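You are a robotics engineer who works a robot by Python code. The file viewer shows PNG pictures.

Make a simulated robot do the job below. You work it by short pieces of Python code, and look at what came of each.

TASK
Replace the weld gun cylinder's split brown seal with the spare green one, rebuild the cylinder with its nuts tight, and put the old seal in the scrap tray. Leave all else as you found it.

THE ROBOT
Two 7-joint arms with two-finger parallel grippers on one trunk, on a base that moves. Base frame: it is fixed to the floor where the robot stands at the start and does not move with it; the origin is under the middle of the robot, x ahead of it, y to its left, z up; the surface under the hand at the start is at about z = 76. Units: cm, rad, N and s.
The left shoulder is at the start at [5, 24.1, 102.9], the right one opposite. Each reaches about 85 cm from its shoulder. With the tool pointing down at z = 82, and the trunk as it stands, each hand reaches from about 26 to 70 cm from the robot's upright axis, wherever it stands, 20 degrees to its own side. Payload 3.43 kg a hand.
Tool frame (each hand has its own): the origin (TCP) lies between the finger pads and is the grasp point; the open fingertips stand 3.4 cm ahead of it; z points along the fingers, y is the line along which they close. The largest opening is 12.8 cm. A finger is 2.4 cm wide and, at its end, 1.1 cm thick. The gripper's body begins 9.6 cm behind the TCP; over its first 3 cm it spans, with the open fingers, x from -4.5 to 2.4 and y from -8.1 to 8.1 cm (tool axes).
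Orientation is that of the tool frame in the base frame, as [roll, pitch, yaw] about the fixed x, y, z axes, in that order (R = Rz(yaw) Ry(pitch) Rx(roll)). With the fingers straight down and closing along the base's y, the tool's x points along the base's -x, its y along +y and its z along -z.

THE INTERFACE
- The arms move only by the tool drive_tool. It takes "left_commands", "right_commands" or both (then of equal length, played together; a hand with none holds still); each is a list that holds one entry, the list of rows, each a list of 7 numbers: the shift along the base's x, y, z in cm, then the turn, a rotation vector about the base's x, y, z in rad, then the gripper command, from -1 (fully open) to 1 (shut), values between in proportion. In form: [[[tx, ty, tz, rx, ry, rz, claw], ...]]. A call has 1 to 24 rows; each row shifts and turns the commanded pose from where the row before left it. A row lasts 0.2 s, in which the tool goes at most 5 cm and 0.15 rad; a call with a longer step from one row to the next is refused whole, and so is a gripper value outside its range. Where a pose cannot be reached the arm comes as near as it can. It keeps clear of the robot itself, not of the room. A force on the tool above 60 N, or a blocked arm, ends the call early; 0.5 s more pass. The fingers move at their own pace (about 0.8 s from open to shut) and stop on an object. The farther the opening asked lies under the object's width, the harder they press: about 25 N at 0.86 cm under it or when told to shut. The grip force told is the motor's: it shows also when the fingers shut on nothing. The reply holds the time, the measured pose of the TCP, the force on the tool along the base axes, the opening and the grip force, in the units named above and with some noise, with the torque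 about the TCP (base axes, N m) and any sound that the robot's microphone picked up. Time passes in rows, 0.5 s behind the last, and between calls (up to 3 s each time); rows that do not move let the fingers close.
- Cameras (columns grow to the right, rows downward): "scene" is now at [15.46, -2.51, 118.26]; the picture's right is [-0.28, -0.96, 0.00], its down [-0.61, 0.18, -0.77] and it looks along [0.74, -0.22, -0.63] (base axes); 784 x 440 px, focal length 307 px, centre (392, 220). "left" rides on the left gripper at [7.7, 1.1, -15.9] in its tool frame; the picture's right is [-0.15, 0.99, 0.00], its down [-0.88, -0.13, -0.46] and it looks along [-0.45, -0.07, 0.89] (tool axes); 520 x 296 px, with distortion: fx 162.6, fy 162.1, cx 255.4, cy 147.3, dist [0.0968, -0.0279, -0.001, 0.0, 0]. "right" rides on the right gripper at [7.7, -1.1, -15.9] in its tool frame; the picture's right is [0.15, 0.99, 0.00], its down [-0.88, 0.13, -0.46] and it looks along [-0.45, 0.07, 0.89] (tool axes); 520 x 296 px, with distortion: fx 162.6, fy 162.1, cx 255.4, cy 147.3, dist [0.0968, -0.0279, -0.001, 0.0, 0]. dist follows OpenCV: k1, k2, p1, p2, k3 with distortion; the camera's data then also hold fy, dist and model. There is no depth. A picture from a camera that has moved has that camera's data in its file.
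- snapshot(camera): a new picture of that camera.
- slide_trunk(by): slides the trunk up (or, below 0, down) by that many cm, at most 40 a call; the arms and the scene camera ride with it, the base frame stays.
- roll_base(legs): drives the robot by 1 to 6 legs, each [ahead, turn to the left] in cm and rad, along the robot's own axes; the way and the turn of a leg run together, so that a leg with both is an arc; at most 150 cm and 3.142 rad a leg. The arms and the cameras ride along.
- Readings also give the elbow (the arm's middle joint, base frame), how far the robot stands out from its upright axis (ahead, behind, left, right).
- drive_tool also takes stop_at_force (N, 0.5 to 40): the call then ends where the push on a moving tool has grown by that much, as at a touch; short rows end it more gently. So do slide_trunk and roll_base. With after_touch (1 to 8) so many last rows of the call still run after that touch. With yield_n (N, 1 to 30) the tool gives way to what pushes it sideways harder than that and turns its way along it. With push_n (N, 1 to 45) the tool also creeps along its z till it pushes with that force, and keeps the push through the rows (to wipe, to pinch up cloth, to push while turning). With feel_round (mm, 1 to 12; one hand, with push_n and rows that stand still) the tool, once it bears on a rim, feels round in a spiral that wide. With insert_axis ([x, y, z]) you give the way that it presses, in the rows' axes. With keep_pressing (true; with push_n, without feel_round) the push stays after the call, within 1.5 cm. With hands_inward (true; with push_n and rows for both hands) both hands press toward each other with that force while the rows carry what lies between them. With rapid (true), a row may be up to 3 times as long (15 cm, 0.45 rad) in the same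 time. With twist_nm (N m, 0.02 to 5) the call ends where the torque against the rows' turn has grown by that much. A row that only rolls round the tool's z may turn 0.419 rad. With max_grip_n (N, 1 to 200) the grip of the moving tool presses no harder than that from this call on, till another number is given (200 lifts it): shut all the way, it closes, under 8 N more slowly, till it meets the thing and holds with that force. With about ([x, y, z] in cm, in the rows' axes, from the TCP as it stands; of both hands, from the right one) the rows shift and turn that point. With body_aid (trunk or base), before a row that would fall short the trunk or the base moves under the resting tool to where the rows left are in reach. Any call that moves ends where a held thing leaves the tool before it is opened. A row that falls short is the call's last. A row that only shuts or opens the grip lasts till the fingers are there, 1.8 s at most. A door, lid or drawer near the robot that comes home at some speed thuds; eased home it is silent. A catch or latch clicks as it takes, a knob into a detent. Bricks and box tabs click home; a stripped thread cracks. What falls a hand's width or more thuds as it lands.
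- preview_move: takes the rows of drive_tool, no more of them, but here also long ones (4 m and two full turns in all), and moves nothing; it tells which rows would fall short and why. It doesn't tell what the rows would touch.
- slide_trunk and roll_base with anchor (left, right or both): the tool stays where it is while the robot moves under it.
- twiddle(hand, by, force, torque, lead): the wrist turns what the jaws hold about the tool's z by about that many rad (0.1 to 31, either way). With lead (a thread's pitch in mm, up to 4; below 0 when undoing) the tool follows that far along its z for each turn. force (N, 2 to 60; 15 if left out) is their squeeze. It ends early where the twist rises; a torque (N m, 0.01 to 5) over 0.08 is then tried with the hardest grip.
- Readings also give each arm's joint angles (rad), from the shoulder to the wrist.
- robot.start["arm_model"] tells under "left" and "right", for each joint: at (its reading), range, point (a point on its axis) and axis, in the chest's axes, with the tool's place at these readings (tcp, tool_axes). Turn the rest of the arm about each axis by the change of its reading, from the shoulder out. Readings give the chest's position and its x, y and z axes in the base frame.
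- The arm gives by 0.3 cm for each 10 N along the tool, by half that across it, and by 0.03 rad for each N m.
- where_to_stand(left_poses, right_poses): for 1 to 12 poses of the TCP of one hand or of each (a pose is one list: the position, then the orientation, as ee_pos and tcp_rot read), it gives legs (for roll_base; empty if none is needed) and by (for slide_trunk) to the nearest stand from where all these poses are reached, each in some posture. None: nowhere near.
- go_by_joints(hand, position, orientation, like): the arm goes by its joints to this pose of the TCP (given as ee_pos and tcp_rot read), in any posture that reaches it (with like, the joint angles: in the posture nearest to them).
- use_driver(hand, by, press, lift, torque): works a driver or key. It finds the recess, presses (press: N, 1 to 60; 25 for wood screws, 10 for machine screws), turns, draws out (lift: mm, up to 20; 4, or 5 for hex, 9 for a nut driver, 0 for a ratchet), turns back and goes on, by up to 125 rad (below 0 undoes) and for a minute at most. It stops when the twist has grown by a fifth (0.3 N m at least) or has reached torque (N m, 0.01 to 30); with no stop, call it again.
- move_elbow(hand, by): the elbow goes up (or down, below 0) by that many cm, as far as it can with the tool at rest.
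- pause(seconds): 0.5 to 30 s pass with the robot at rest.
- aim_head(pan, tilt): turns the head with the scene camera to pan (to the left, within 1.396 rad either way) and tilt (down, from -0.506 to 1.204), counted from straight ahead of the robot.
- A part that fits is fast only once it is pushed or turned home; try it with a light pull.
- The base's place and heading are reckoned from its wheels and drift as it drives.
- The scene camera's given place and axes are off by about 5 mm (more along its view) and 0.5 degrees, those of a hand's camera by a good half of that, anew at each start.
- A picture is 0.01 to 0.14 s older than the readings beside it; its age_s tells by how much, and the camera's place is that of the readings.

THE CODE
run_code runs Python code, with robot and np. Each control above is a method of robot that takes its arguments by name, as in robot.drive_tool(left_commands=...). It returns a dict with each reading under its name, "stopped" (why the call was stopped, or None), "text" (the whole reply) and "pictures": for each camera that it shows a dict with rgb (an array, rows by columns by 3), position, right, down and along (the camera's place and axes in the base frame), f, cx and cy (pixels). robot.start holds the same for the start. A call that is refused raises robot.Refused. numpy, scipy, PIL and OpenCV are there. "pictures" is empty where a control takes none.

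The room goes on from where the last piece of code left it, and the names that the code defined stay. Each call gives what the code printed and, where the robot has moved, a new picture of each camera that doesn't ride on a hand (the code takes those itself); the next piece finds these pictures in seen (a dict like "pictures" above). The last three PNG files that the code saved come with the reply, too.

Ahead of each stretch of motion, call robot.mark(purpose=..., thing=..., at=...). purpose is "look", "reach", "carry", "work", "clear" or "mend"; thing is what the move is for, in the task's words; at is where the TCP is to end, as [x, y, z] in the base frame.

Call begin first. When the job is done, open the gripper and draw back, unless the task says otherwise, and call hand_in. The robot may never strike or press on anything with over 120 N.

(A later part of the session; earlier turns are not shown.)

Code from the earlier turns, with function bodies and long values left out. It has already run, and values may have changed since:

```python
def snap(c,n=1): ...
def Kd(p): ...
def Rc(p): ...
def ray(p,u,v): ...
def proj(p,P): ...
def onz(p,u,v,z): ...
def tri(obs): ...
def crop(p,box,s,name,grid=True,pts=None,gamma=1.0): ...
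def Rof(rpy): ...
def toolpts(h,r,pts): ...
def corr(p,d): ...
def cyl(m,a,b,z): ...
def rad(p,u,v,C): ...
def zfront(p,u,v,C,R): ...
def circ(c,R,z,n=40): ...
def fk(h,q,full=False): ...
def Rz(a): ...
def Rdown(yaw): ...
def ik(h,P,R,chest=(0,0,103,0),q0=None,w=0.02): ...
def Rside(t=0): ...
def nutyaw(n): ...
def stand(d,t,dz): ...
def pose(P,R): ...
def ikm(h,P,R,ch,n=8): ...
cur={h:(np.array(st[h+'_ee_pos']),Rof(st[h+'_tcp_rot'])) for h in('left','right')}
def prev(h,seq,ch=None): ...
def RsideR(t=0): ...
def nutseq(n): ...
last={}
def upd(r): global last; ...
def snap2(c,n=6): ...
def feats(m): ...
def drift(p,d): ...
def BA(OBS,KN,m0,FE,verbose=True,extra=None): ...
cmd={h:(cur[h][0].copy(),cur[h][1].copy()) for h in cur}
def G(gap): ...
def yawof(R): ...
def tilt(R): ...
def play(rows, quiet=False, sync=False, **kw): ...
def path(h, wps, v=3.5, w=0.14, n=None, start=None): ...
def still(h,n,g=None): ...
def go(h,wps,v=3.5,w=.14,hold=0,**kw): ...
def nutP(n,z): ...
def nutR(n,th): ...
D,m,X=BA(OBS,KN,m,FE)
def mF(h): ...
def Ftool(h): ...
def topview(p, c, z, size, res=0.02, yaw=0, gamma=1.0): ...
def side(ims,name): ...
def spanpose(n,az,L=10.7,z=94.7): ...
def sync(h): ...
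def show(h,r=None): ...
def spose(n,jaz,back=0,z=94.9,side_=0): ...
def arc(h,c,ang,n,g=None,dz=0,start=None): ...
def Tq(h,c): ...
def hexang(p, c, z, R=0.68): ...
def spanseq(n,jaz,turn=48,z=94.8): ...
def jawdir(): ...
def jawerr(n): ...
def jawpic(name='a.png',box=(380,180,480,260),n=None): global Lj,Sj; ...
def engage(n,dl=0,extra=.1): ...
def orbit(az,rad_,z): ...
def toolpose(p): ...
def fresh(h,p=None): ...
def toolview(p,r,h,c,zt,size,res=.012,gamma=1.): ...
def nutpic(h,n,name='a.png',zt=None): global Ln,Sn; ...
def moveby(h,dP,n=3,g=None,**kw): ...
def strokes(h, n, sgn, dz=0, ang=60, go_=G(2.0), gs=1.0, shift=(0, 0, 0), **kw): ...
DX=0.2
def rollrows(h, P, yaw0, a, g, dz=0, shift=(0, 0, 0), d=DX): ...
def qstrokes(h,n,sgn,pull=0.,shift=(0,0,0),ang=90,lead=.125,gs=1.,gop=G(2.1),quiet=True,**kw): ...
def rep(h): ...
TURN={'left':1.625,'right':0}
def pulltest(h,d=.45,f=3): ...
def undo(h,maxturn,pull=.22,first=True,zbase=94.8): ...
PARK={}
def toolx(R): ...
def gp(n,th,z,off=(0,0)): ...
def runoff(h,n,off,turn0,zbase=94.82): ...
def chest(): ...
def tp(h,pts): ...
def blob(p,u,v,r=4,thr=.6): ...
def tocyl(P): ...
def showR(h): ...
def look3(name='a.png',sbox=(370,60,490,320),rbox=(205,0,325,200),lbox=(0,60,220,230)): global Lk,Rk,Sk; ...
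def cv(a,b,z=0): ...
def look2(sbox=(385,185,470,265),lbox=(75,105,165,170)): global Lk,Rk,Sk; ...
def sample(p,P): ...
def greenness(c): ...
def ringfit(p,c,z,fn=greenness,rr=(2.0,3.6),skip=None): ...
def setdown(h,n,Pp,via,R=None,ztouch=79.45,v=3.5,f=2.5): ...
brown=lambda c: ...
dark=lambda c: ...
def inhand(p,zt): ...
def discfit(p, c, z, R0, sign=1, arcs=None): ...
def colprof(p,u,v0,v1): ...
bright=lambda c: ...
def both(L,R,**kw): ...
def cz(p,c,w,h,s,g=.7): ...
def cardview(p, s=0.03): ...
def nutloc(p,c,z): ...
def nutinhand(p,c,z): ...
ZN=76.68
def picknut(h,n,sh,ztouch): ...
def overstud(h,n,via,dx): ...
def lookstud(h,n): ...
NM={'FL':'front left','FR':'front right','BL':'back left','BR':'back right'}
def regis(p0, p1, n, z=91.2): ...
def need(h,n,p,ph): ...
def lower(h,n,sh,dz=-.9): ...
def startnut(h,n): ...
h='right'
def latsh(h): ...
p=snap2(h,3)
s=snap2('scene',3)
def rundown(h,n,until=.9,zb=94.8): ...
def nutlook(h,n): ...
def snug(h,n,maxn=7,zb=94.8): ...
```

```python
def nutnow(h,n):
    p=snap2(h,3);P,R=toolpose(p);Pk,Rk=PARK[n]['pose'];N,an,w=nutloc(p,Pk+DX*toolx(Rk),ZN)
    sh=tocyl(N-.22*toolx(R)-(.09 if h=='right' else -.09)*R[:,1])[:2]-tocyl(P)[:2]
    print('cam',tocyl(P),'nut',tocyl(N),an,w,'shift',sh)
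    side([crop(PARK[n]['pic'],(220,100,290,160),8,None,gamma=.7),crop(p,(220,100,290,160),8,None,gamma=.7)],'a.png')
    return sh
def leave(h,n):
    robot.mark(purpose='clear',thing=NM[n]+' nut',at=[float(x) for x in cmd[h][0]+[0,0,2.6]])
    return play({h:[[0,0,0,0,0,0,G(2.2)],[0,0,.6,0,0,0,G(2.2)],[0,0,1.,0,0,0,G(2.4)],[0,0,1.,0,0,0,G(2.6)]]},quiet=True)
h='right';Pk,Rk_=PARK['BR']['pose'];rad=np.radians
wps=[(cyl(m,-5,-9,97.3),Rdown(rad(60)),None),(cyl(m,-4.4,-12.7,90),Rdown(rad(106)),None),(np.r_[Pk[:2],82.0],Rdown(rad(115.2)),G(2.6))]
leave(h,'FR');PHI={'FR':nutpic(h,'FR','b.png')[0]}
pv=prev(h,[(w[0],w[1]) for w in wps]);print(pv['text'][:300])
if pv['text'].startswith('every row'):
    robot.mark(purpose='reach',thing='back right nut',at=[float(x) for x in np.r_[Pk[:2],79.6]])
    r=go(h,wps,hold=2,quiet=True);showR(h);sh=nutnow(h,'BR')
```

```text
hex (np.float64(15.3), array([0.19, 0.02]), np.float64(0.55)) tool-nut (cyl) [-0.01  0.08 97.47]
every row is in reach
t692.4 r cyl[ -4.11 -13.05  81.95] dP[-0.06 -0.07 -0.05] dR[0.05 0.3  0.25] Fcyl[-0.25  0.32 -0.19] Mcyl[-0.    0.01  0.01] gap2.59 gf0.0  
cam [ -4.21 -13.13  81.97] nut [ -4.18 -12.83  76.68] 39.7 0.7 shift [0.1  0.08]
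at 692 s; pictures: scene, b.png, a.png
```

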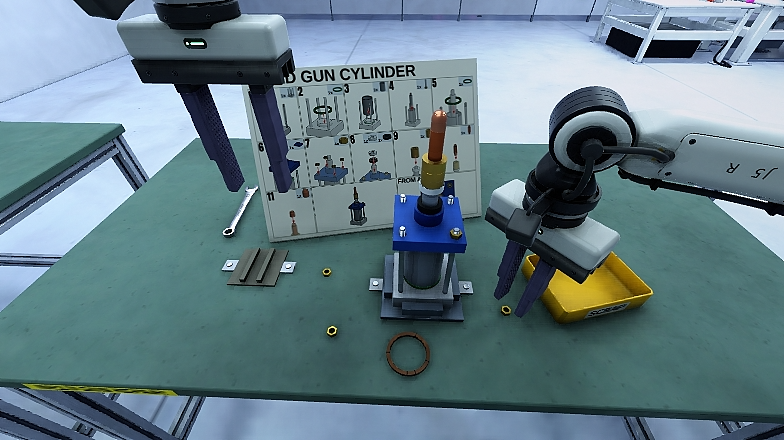

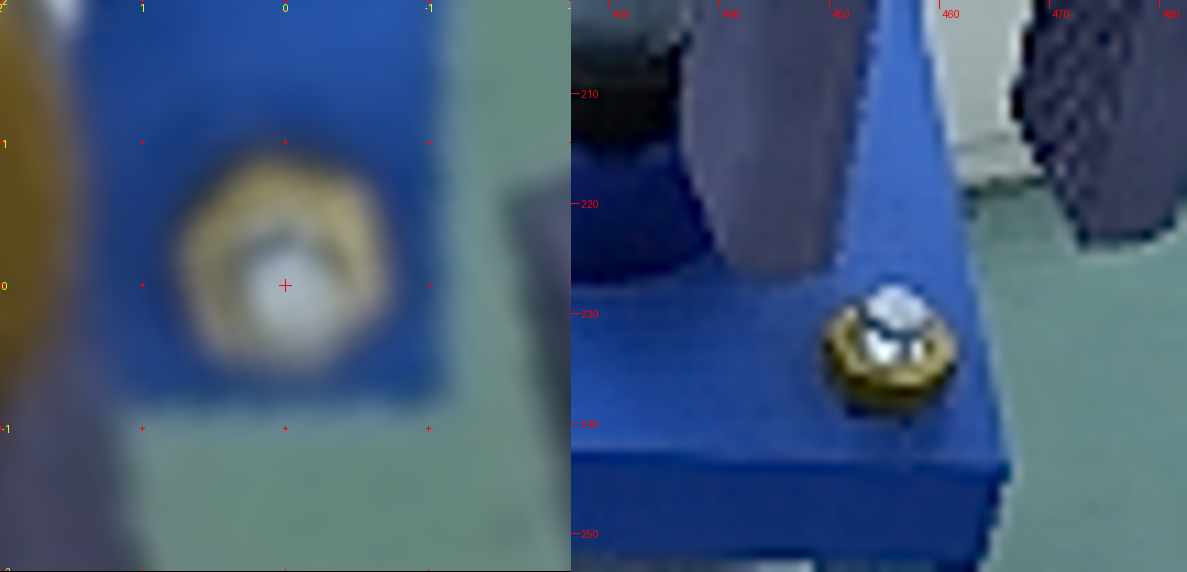

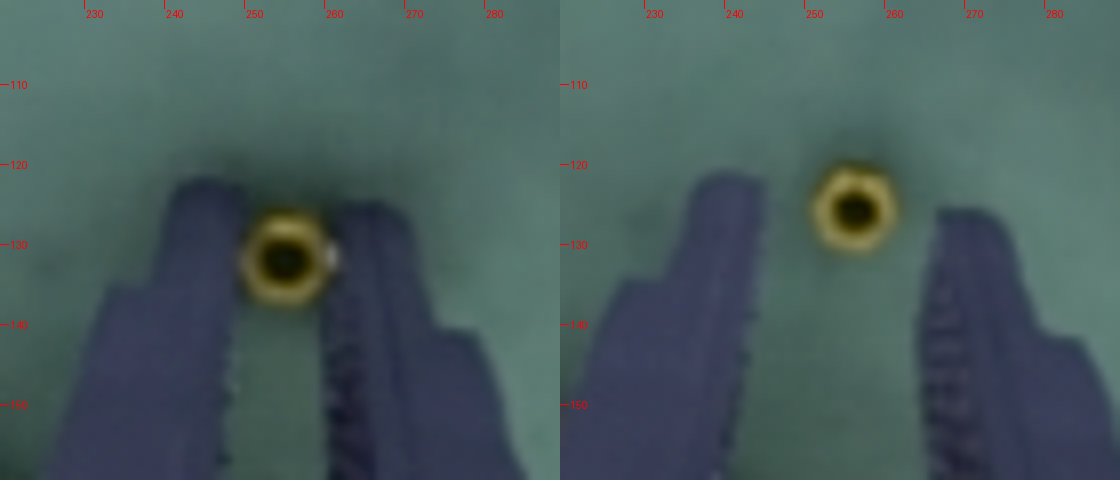

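```python
pBR=picknut('right','BR',sh,79.60)
if 1.1<last['right_finger_gap']<1.55:
    pO,sO=overstud('right','BR',[cyl(m,-4,-13.2,85),cyl(m,-1.5,-12,96)],0.);sh=need('right','BR',pO,pBR)
```

```text
t694.5 r cyl[ -4.   -12.96  79.51] dP[-0.06 -0.06  0.01] dR[0.08 0.18 0.14] Fcyl[-0.15 -0.24  0.2 ] Mcyl[ 0.02 -0.01  0.01] gap2.59 gf0.1  
t695.7 r cyl[ -4.   -12.96  79.49] dP[-0.06 -0.06 -0.04] dR[0.08 0.18 0.14] Fcyl[-0.1   0.05 -0.14] Mcyl[ 0.05  0.   -0.02] gap1.41 gf25.2  
cam [ -4.13 -12.95  79.46] in hand [0.22 0.09 2.78] 38.0 0.68
t698.4 r cyl[ 3.55 -3.37 96.09] dP[ 0.05 -0.06 -0.01] dR[0.03 0.23 0.23] Fcyl[ 0.07  0.19 -0.21] Mcyl[0.01 0.   0.02] gap1.23 gf25.2  
cam [ 3.49 -3.34 96.11] OFF [ 3.54 -3.37 95.58]
reg [ 0.04 -0.04] in-hand change -0.02226049127640889 need [-0.01  0.  ]
at 698 s; pictures: scene, a.png
```

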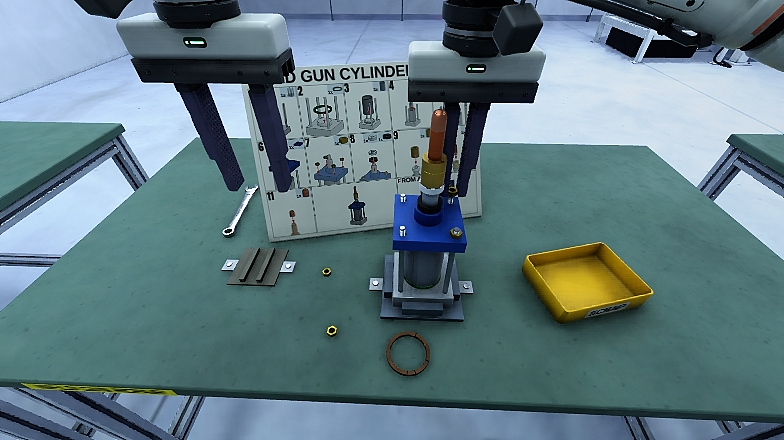

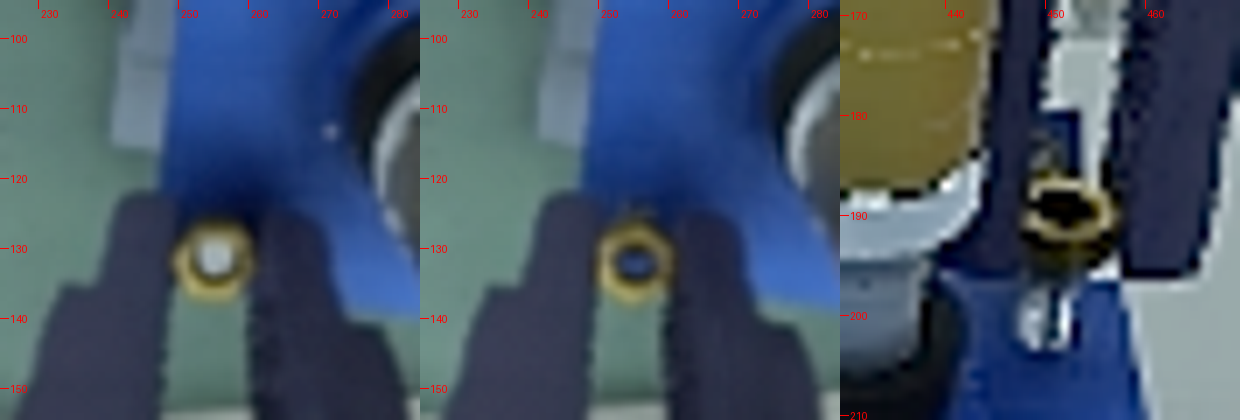

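```python
pO,sO=lower('right','BR',(0,0),-1.1)
```

```text
t701.3 r cyl[ 3.58 -3.17 95.37] dP[0. 0. 0.] dR[0. 0. 0.] Fcyl[0.32 0.8  0.  ] Mcyl[0.03 0.04 0.04] gap1.23 gf25.0 stopped in row 12 (right hand): the force on the tool changed by as much as was  
cam [ 3.38 -3.36 95.27] OFF [ 3.54 -3.37 95.58]
at 704 s; pictures: scene, a.png
```

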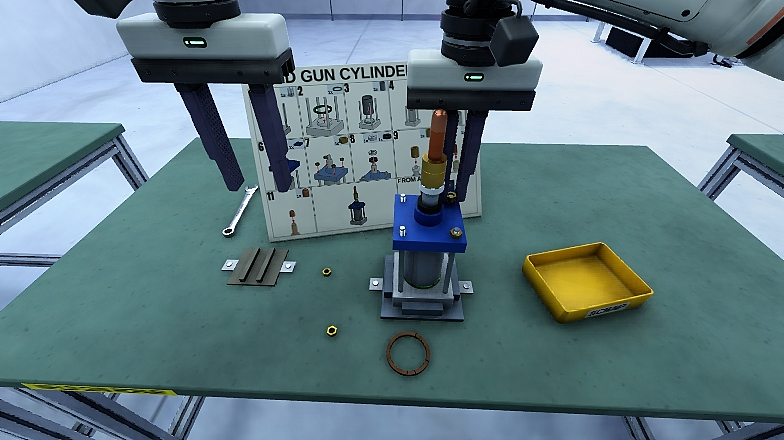

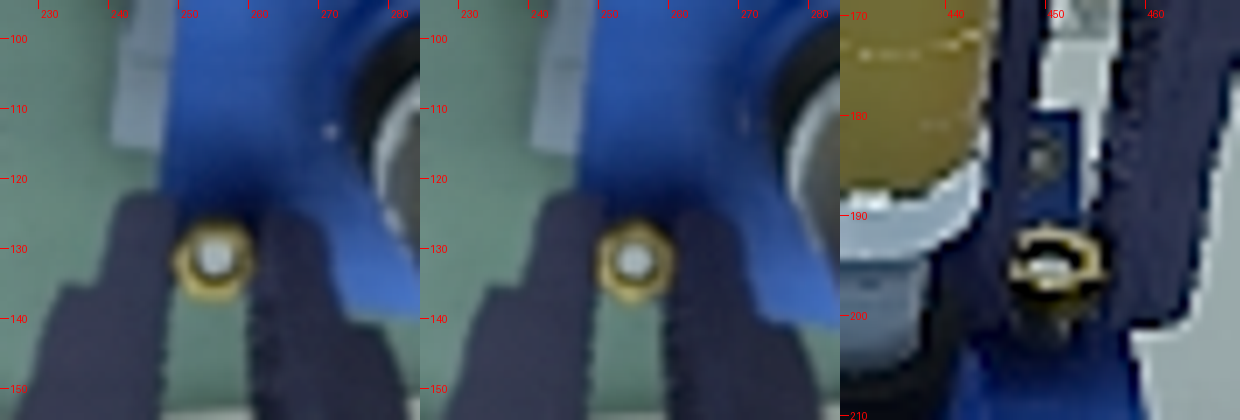

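```python
h='right';n='BR'
p=startnut(h,n)
r=qstrokes(h,2,-1,pull=-.08,shift=latsh(h))
print(r['stopped'] or rundown(h,n,2.3));nutlook(h,n)
```

```text
t705.3 turns4.75 cam[ 53.66 -18.18  95.21] cam-cmd[-0.19 -0.04 -0.02] rd-cmd[-0.04 -0.    0.13] F[1.92 1.24 2.79] Mz0.01 gap1.23  
t705.3 r cyl[ 3.34 -3.38 95.36] dP[-0.04 -0.01  0.13] dR[ 0.12 -0.29 -0.13] Fcyl[1.57 1.66 2.79] Mcyl[ 0.04 -0.04  0.01] gap1.23 gf25.0  
in hand (array([0.2 , 0.11, 2.9 ]), np.float64(38.8), np.float64(0.61))
t713.0 turns4.25 cam[ 53.58 -18.15  95.14] cam-cmd[-0.3  -0.03 -0.03] rd-cmd[-0.12 -0.    0.03] F[0.42 1.06 2.17] Mz0.04 gap1.23  
t720.0 turns3.75 cam[ 53.64 -18.21  95.07] cam-cmd[-0.24 -0.11 -0.13] rd-cmd[-0.16 -0.15 -0.2 ] F[ 0.7  -0.6   0.36] Mz0.0 gap1.23  
t726.9 turns3.25 cam[ 53.58 -18.16  95.12] cam-cmd[-0.32 -0.05 -0.11] rd-cmd[-0.17 -0.14 -0.19] F[-0.24  0.26 -0.1 ] Mz-0.03 gap1.23  
t734.0 turns2.75 cam[ 53.73 -18.21  95.07] cam-cmd[-0.16 -0.1  -0.15] rd-cmd[-0.18 -0.16 -0.19] F[-0.04 -0.18 -0.13] Mz0.0 gap1.23  
t741.0 turns2.25 cam[ 53.64 -18.16  95.13] cam-cmd[-0.25 -0.05 -0.06] rd-cmd[-0.17 -0.16 -0.2 ] F[-1.94  0.59 -0.01] Mz0.0 gap1.23  
near
at 741 s; pictures: scene, a.png
```

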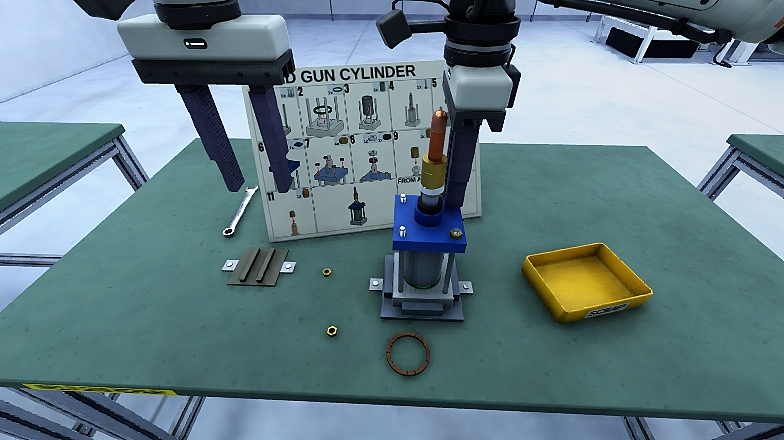

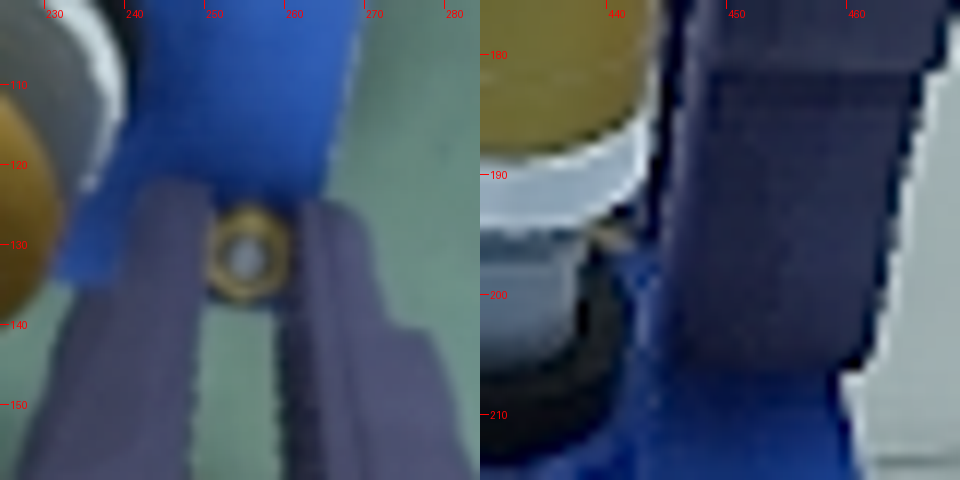

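```python
res=rundown(h,n,.3);print(res)
if res=='near': print(snug(h,n))
showR(h);print((yawof(cur[h][1])-np.degrees(nutyaw(n))+180)%360-180);nutlook(h,n)
```

```text
t748.0 turns1.75 cam[ 53.67 -18.25  94.95] cam-cmd[-0.19 -0.15 -0.15] rd-cmd[-0.   -0.22 -0.17] F[ 0.06 -0.49 -0.3 ] Mz-0.01 gap1.23  
t755.0 turns1.25 cam[ 53.7  -18.13  94.75] cam-cmd[-0.16 -0.02 -0.32] rd-cmd[-0.07 -0.14 -0.2 ] F[-0.2  -0.2   0.18] Mz-0.03 gap1.23  
t762.2 turns0.75 cam[ 53.67 -18.11  95.02] cam-cmd[-0.19  0.   -0.09] rd-cmd[-0.07 -0.14 -0.22] F[-0.92  0.45  0.68] Mz0.07 gap1.24  
t769.0 turns0.25 cam[ 53.55 -18.21  94.79] cam-cmd[-0.29 -0.1  -0.2 ] rd-cmd[-0.03 -0.15 -0.19] F[1.67 0.08 0.65] Mz0.11 gap1.21  
near
t774.0 turns0.00 cam[ 53.84 -18.17  94.67] cam-cmd[-0.05  0.06 -0.09] rd-cmd[0. 0. 0.] F[ 1.6  0.4 -0.3] Mz-0.11 gap1.21 stopped in row 10 (right hand): the torque grew by the amount asked; the commanded pose is now the measured one 
snug
t774.0 r cyl[ 3.44 -3.45 94.76] dP[0. 0. 0.] dR[0. 0. 0.] Fcyl[ 1.46  0.77 -0.3 ] Mcyl[ 0.   -0.01 -0.11] gap1.21 gf25.3 stopped in row 10 (right hand): the torque grew by the amount asked; the command 
-2.670523770778402
at 776 s; pictures: scene, a.png
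```

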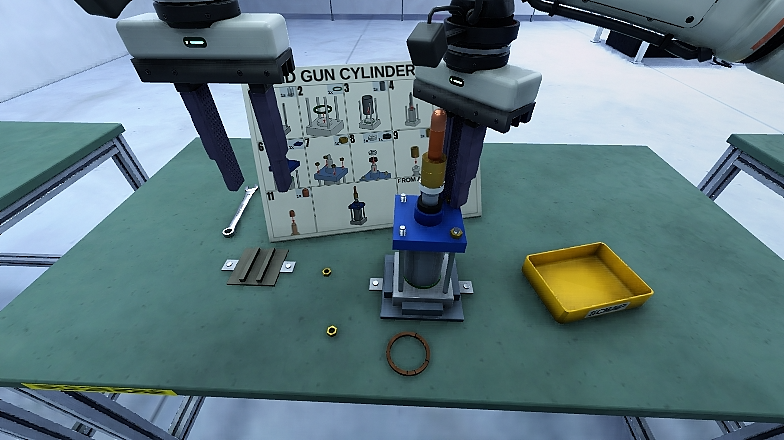

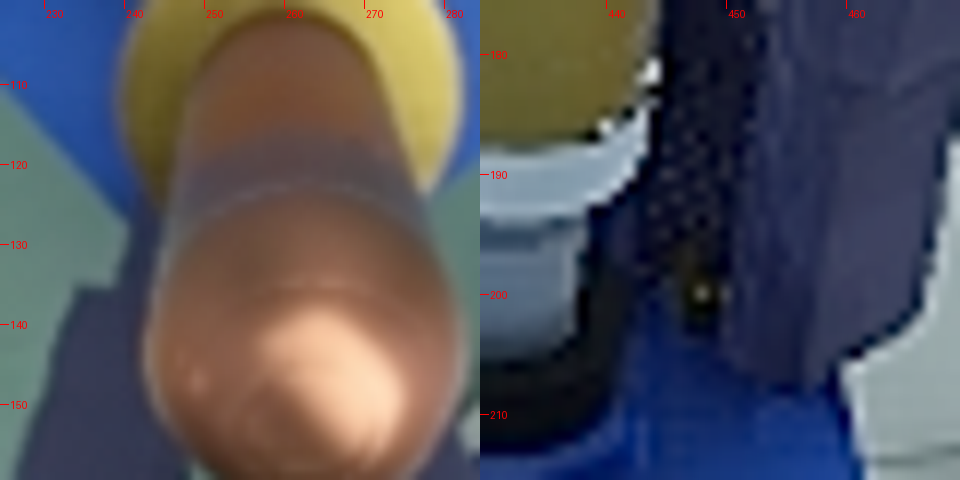

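```python
h='right'
leave(h,'BR')
Pw=cyl(m,-5,-21,98)
wps=[(cyl(m,2.5,-9,98.3),Rdown(rad(130)),None),(Pw,Rdown(rad(166)),G(5))]
pv=prev(h,[(w[0],w[1]) for w in wps]);print(pv['text'][:300])
robot.mark(purpose='clear',thing='back right nut',at=[float(x) for x in Pw])
r=go(h,wps,quiet=True);showR(h)
h='left';Pk,Rk_=PARK['BL']['pose'];showR(h)
wps=[(cyl(m,1.5,18,91),Rdown(rad(235)),G(3.4)),(np.r_[Pk[:2],82.0],Rdown(rad(256.2)),G(2.6))]
pv=prev(h,[(w[0],w[1]) for w in wps]);print(pv['text'][:300])
if pv['text'].startswith('every row'):
    robot.mark(purpose='reach',thing='back left nut',at=[float(x) for x in np.r_[Pk[:2],79.5]])
    r=go(h,wps,hold=2,quiet=True);showR(h);sh=nutnow(h,'BL')
```

```text
every row is in reach
t779.9 r cyl[ -5.06 -21.04  97.83] dP[-0.06 -0.04 -0.17] dR[-0.03 -0.06  0.1 ] Fcyl[-0.92 -0.02 -0.2 ] Mcyl[ 0.05  0.01 -0.04] gap5.33 gf0.0  
t779.9 l cyl[-0.22 20.93 98.95] dP[-0.22 -0.07 -0.05] dR[ 0.04 -0.34  0.4 ] Fcyl[-0.29  0.34  0.1 ] Mcyl[-0.01  0.02 -0.01] gap4.94 gf0.2  
every row is in reach
t783.6 l cyl[ 1.84 16.15 81.87] dP[-0.08 -0.01 -0.13] dR[ 0.4  -0.03  0.44] Fcyl[0.23 0.09 0.06] Mcyl[-0.01  0.02 -0.02] gap2.66 gf0.0  
cam [ 1.9  16.19 82.05] nut [ 2.15 15.94 76.68] 29.1 0.69 shift [ 0.16 -0.03]
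at 784 s; pictures: scene, a.png
```

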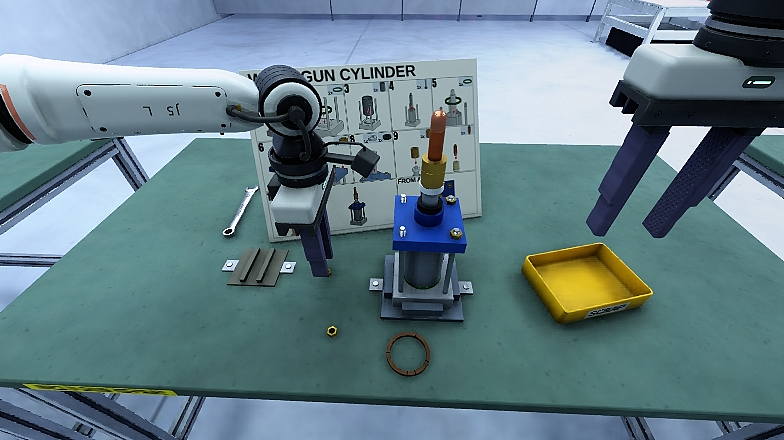

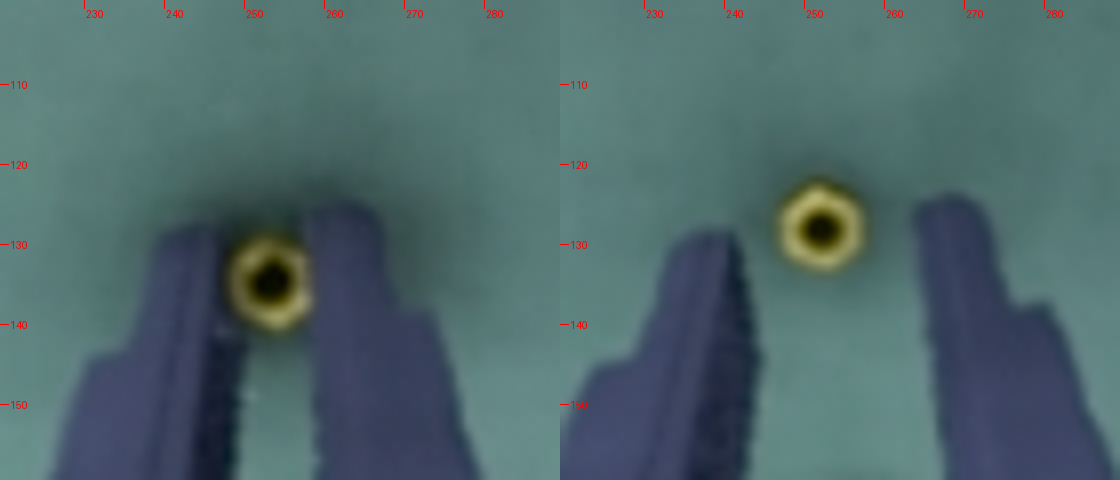

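```python
pBL=picknut('left','BL',sh*.7,79.47)
if 1.1<last['left_finger_gap']<1.55:
    pO,sO=overstud('left','BL',[cyl(m,2,16,85),cyl(m,2.7,10.5,95.7)],0.);sh=need('left','BL',pO,pBL)
```

```text
t785.6 l cyl[ 1.79 16.05 79.49] dP[-0.25 -0.09  0.04] dR[ 0.4  -0.03  0.44] Fcyl[-0.63  0.05  1.8 ] Mcyl[0.01 0.04 0.  ] gap2.66 gf0.0  
t786.9 l cyl[ 1.79 16.05 79.49] dP[-0.25 -0.09  0.01] dR[ 0.4  -0.03  0.44] Fcyl[-0.02 -0.08  0.25] Mcyl[ 0.04 -0.01  0.  ] gap1.22 gf25.2  
cam [ 1.73 16.14 79.61] in hand [ 0.16 -0.07  2.93] 38.8 0.66
t789.4 l cyl[ 3.07  3.35 96.  ] dP[-0.24 -0.16 -0.1 ] dR[ 0.4  -0.03  0.37] Fcyl[ 0.24  0.04 -0.26] Mcyl[-0.04 -0.03 -0.02] gap1.22 gf24.8  
cam [ 2.97  3.43 96.12] OFF [ 3.19  3.5  95.64]
reg [0.04 0.32] in-hand change -0.03899975269197958 need [ 0.18 -0.29]
at 789 s; pictures: scene, a.png
```

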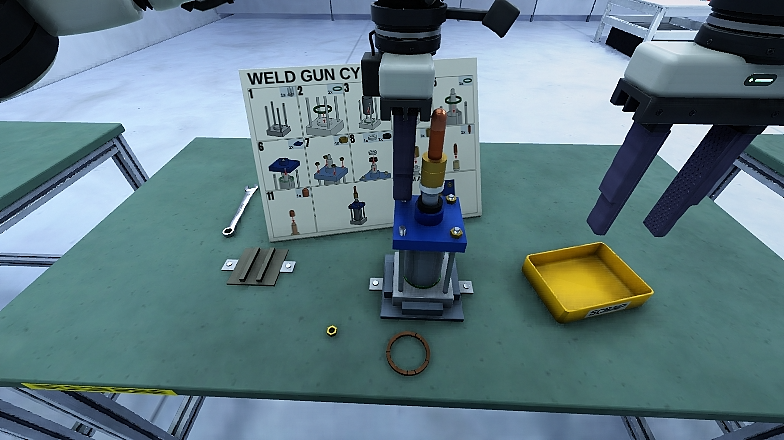

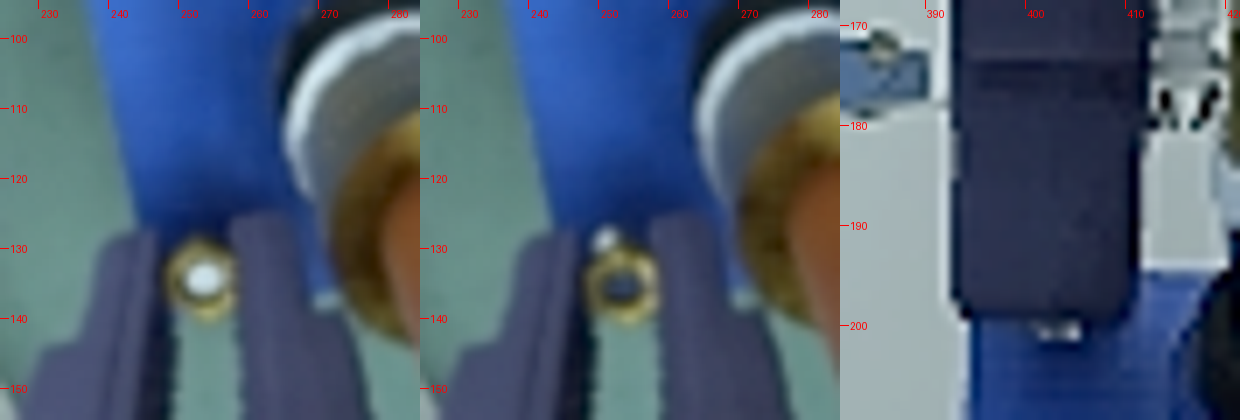

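```python
pO,sO=lower('left','BL',(.16,0.),-1.1)
```

```text
t792.2 l cyl[ 3.25  3.4  95.27] dP[0. 0. 0.] dR[0. 0. 0.] Fcyl[ 0.48 -0.29 -0.2 ] Mcyl[-0.01 -0.05 -0.01] gap1.22 gf24.9 stopped in row 11 (left hand): the force on the tool changed by as much as was a 
cam [ 3.18  3.52 95.42] OFF [ 3.19  3.5  95.64]
at 792 s; pictures: scene, a.png
```

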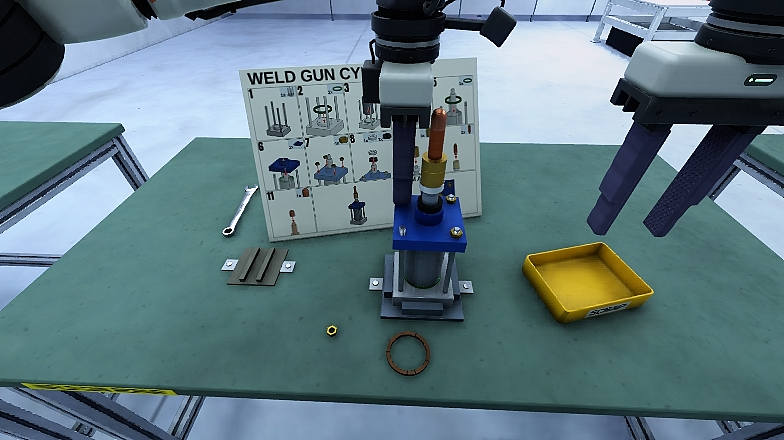

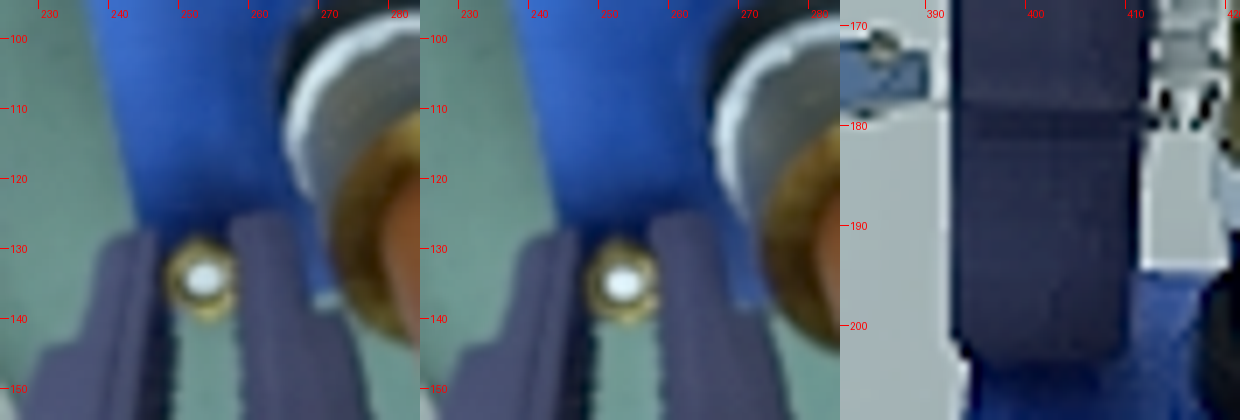

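```python
h='left';n='BL'
p=startnut(h,n)
r=qstrokes(h,2,-1,pull=-.08,shift=latsh(h))
print(r['stopped'] or rundown(h,n,2.3,94.85));nutlook(h,n)
```

```text
t794.0 turns4.75 cam[ 55.52 -11.65  95.43] cam-cmd[0.04 0.12 0.3 ] rd-cmd[-0.15  0.08 -0.09] F[-2.07  2.19  2.11] Mz0.02 gap1.22  
t794.0 l cyl[ 3.29  3.25 95.04] dP[-0.16  0.04 -0.09] dR[ 0.24  0.17 -0.19] Fcyl[-2.53  1.64  2.11] Mcyl[0.02 0.01 0.02] gap1.22 gf25.1  
in hand (array([ 0.22, -0.04,  2.9 ]), np.float64(-0.0), np.float64(0.65))
t800.9 turns4.25 cam[ 55.43 -11.58  95.26] cam-cmd[-0.02  0.16  0.19] rd-cmd[-0.07  0.05 -0.08] F[0.57 0.45 2.91] Mz0.03 gap1.22  
t809.2 turns3.75 cam[ 55.44 -11.68  95.1 ] cam-cmd[-0.01  0.05  0.04] rd-cmd[-0.06  0.06 -0.07] F[0.31 0.17 0.25] Mz-0.02 gap1.22  
t817.5 turns3.25 cam[ 55.56 -11.63  95.22] cam-cmd[0.1  0.1  0.12] rd-cmd[-0.08  0.07 -0.08] F[-0.34  0.71  0.5 ] Mz-0.01 gap1.22  
t825.7 turns2.75 cam[ 55.48 -11.6   95.03] cam-cmd[ 0.02  0.12 -0.03] rd-cmd[ 0.06  0.08 -0.17] F[ 2.84 -0.81  0.01] Mz-0.02 gap1.22  
t834.1 turns2.25 cam[ 55.47 -11.59  95.13] cam-cmd[-0.02  0.14  0.04] rd-cmd[-0.02  0.09 -0.19] F[-2.39  0.99  0.04] Mz0.02 gap1.22  
near
at 838 s; pictures: scene, a.png
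```

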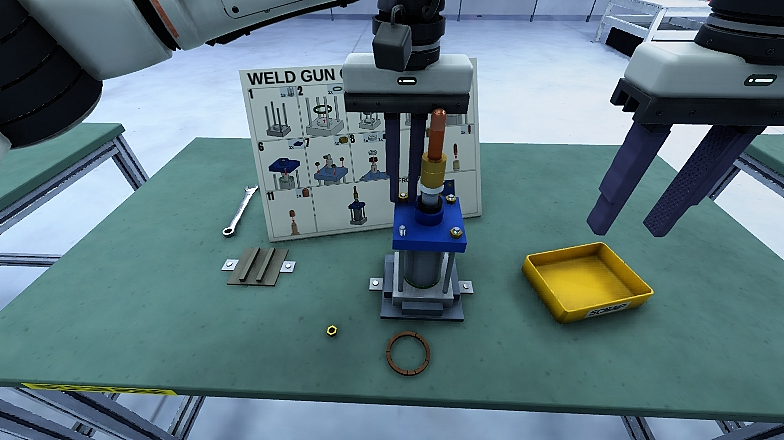

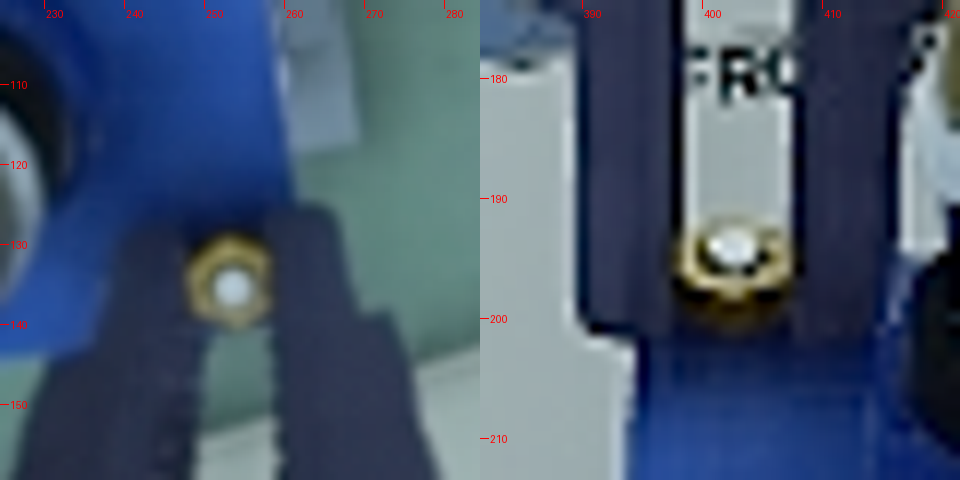

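```python
res=rundown(h,n,.3,94.85);print(res)
if res=='near': print(snug(h,n,zb=94.85))
showR(h);print((yawof(cur[h][1])-np.degrees(nutyaw(n))+180)%360-180);nutlook(h,n)
```

```text
t849.2 turns1.75 cam[ 55.47 -11.54  95.14] cam-cmd[0.01 0.17 0.12] rd-cmd[ 0.1   0.05 -0.24] F[ 0.22 -0.29  0.06] Mz-0.01 gap1.22  
t857.2 turns1.25 cam[ 55.51 -11.58  95.02] cam-cmd[0.05 0.14 0.09] rd-cmd[ 0.02 -0.05 -0.04] F[0.77 0.28 2.69] Mz0.08 gap1.22  
t864.2 turns0.75 cam[ 55.41 -11.57  94.86] cam-cmd[-0.06  0.15  0.  ] rd-cmd[-0.17 -0.03 -0.31] F[-1.47 -0.03  2.41] Mz0.04 gap1.22  
t871.4 turns0.25 cam[ 55.44 -11.58  94.68] cam-cmd[-0.01  0.14 -0.16] rd-cmd[-0.12 -0.03 -0.33] F[0.3  1.06 2.91] Mz0.11 gap1.23  
near
t876.5 turns0.00 cam[ 55.53 -11.54  94.81] cam-cmd[0.17 0.2  0.29] rd-cmd[0. 0. 0.] F[ 0.   0.3 -0.1] Mz-0.07 gap1.22 stopped in row 11 (left hand): the torque grew by the amount asked; the commanded pose is now the measured one 
snug
t876.5 l cyl[ 3.33  3.21 94.52] dP[0. 0. 0.] dR[0. 0. 0.] Fcyl[-0.07  0.29 -0.1 ] Mcyl[-0.03 -0.05 -0.07] gap1.22 gf24.9 stopped in row 11 (left hand): the torque grew by the amount asked; the commande 
-39.04167414653338
at 880 s; pictures: scene, a.png
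```

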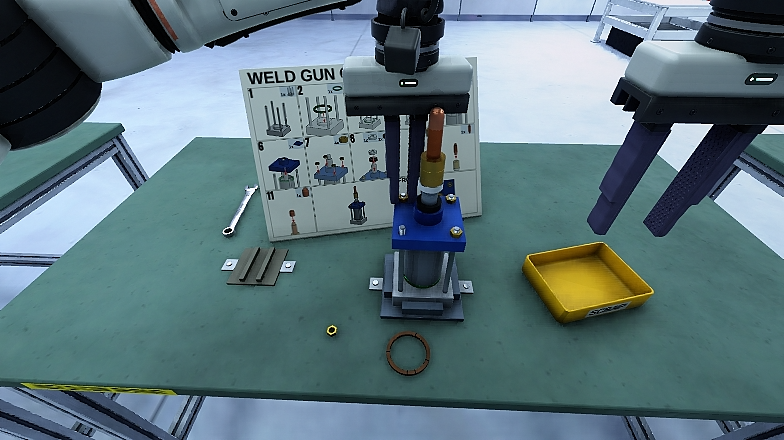

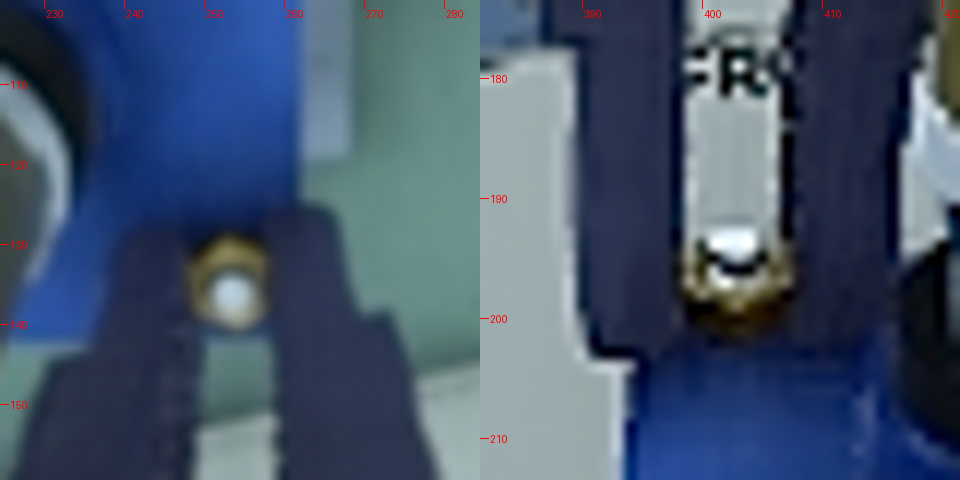

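```python
h='left';Pk,Rk_=PARK['FL']['pose']
leave(h,'BL');PHI['BL']=nutpic(h,'BL','b.png')[0]
wps=[(cyl(m,2,8,98),Rdown(rad(215)),None),(cyl(m,-4,12.5,94),Rdown(rad(285)),None),(cyl(m,-8.3,13,86.5),Rdown(rad(338)),None),(np.r_[Pk[:2],82.0],Rdown(rad(346.2)),G(2.6))]
pv=prev(h,[(w[0],w[1]) for w in wps]);print(pv['text'][:300])
if pv['text'].startswith('every row'):
    robot.mark(purpose='reach',thing='front left nut',at=[float(x) for x in np.r_[Pk[:2],79.5]])
    r=go(h,wps,hold=2,quiet=True);showR(h);sh=nutnow(h,'FL')
```

```text
hex (np.float64(8.2), array([-0.16, -0.02]), np.float64(0.56)) tool-nut (cyl) [ 0.05  0.1  97.54]
every row is in reach
t887.5 l cyl[-8.59 13.18 82.07] dP[0.16 0.24 0.07] dR[0.15 0.06 0.34] Fcyl[ 0.03 -0.12  0.09] Mcyl[ 0.01 -0.01 -0.01] gap2.64 gf0.2  
cam [-8.58 13.05 82.24] nut [-8.61 12.94 76.68] -1.1 0.7 shift [-0.24 -0.2 ]
at 888 s; pictures: scene, b.png, a.png
```

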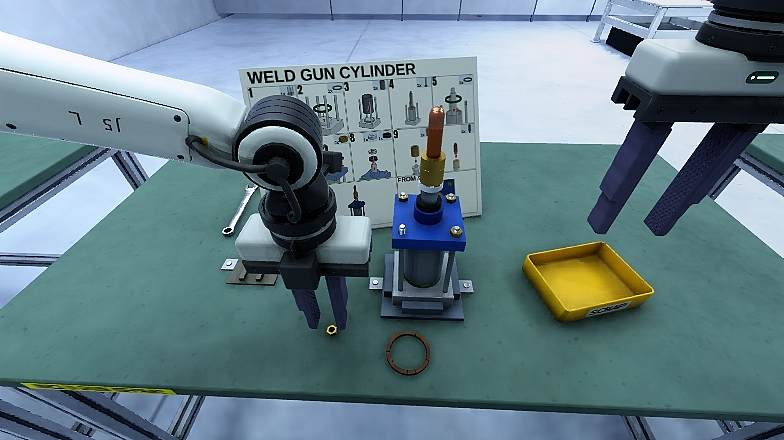

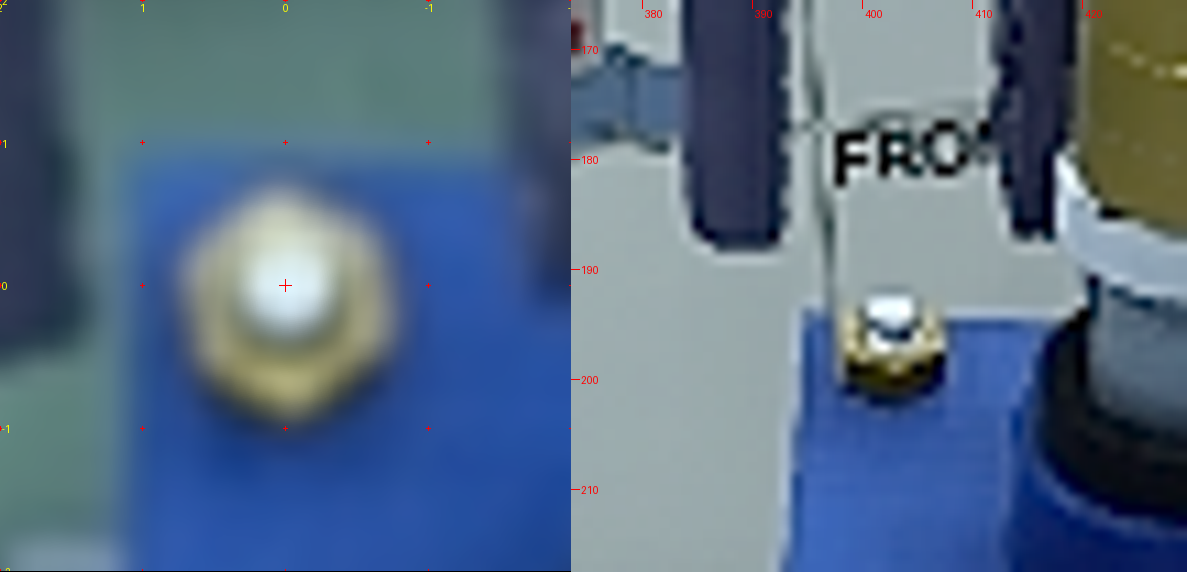

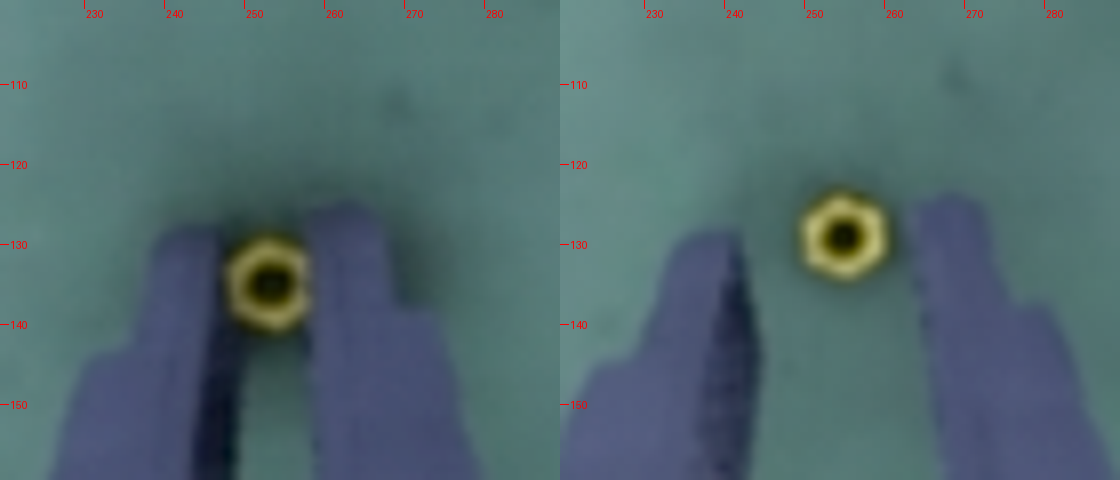

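```python
pFL=picknut('left','FL',sh,79.47)
if 1.1<last['left_finger_gap']<1.55:
    pO,sO=overstud('left','FL',[cyl(m,-8.8,13,85),cyl(m,-7.5,9,95.7)],0.);sh=need('left','FL',pO,pFL)
```

```text
t889.8 l cyl[-8.83 12.9  79.39] dP[0.16 0.15 0.14] dR[0.15 0.06 0.34] Fcyl[-0.53  0.49  1.7 ] Mcyl[-0.02 -0.    0.03] gap2.63 gf0.1  
t891.0 l cyl[-8.83 12.9  79.39] dP[0.16 0.15 0.11] dR[0.15 0.06 0.34] Fcyl[ 0.26  0.4  -0.07] Mcyl[0.03 0.01 0.  ] gap1.22 gf24.9  
cam [-8.76 12.93 79.56] in hand [ 0.19 -0.08  2.88] 10.4 0.67
t893.5 l cyl[-3.34  3.5  96.28] dP[0.16 0.2  0.18] dR[0.03 0.06 0.26] Fcyl[ 0.08 -0.17 -0.37] Mcyl[ 0.01 -0.02 -0.02] gap1.22 gf24.9  
cam [-3.34  3.45 96.32] OFF [-3.73  3.2  95.48]
reg [-0.4   0.04] in-hand change -0.06013208345009019 need [ 0.06 -0.29]
at 894 s; pictures: scene, a.png
```

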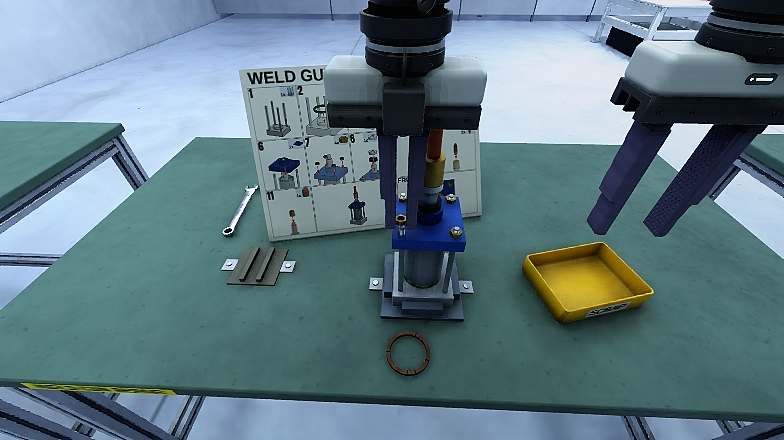

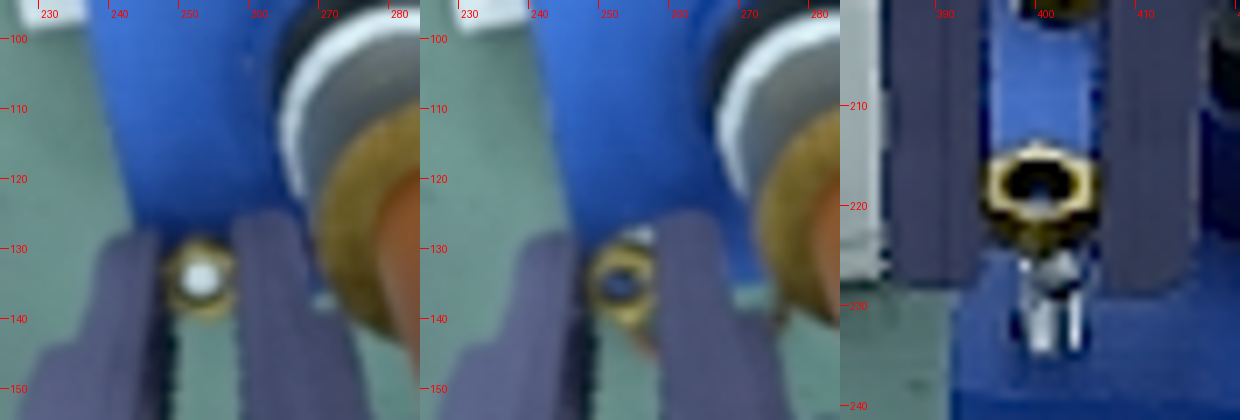

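```python
pO,sO=lower('left','FL',(-.16,-.23),-1.3)
```

```text
t897.1 l cyl[-3.49  3.29 95.22] dP[0. 0. 0.] dR[0. 0. 0.] Fcyl[-0.08 -0.95  0.2 ] Mcyl[ 0.02 -0.04  0.  ] gap1.22 gf24.9 stopped in row 15 (left hand): the force on the tool changed by as much as was a 
cam [-3.52  3.28 95.37] OFF [-3.73  3.2  95.48]
at 901 s; pictures: scene, a.png
```

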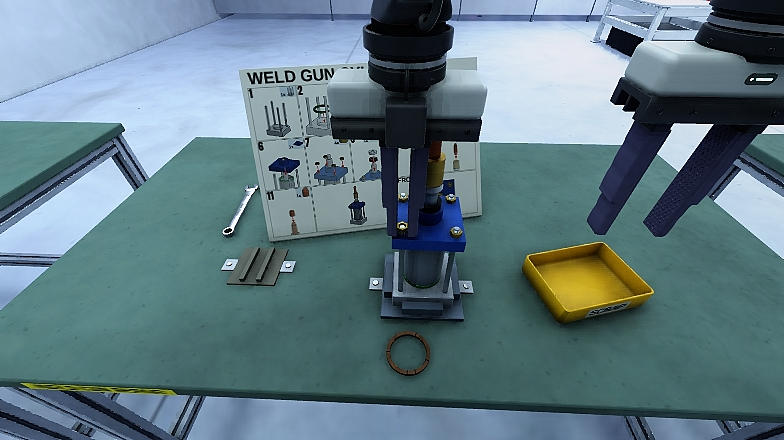

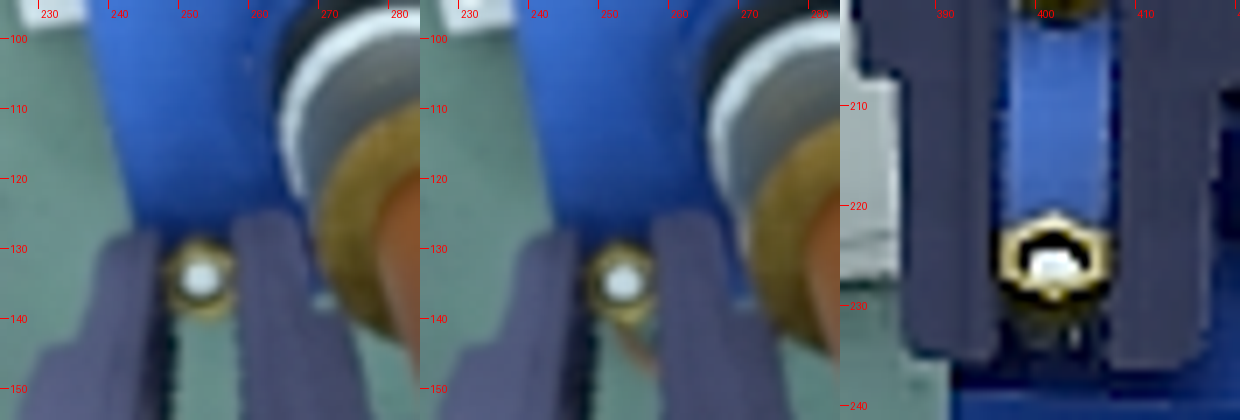

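```python
h='left';n='FL'
p=startnut(h,n)
r=qstrokes(h,2,-1,pull=-.08,shift=latsh(h))
print(r['stopped'] or rundown(h,n,2.3,94.85));nutlook(h,n)
```

```text
t903.0 turns4.75 cam[48.89 -9.89 95.31] cam-cmd[-0.12 -0.    0.23] rd-cmd[-0.05 -0.05  0.09] F[ 0.65 -0.15  2.42] Mz0.01 gap1.22  
t903.0 l cyl[-3.33  3.44 95.17] dP[-0.04 -0.06  0.09] dR[-0.06  0.11 -0.18] Fcyl[0.67 0.01 2.42] Mcyl[0.03 0.04 0.01] gap1.22 gf25.4  
in hand (array([ 0.2 , -0.07,  2.9 ]), np.float64(30.0), np.float64(0.65))
t914.9 turns4.25 cam[48.96 -9.85 95.4 ] cam-cmd[-0.05  0.05  0.39] rd-cmd[-0.05  0.08  0.09] F[ 0.04 -0.35  2.62] Mz-0.01 gap1.22  
t923.3 turns3.75 cam[48.99 -9.92 95.13] cam-cmd[-0.02 -0.02  0.19] rd-cmd[-0.11 -0.01  0.02] F[-0.5  -0.06  2.26] Mz0.01 gap1.22  
t931.4 turns3.25 cam[48.9  -9.86 94.97] cam-cmd[-0.1   0.04 -0.  ] rd-cmd[-0.11  0.07 -0.09] F[ 0.14  0.45 -0.24] Mz-0.01 gap1.22  
t940.1 turns2.75 cam[49.04 -9.94 95.  ] cam-cmd[ 0.04 -0.04 -0.02] rd-cmd[-0.13  0.05 -0.09] F[0.13 0.73 0.08] Mz-0.01 gap1.22  
t948.2 turns2.25 cam[48.88 -9.81 95.14] cam-cmd[-0.13  0.08  0.1 ] rd-cmd[-0.07 -0.03 -0.06] F[-0.33  1.64  0.14] Mz0.0 gap1.22  
near
at 952 s; pictures: scene, a.png
```

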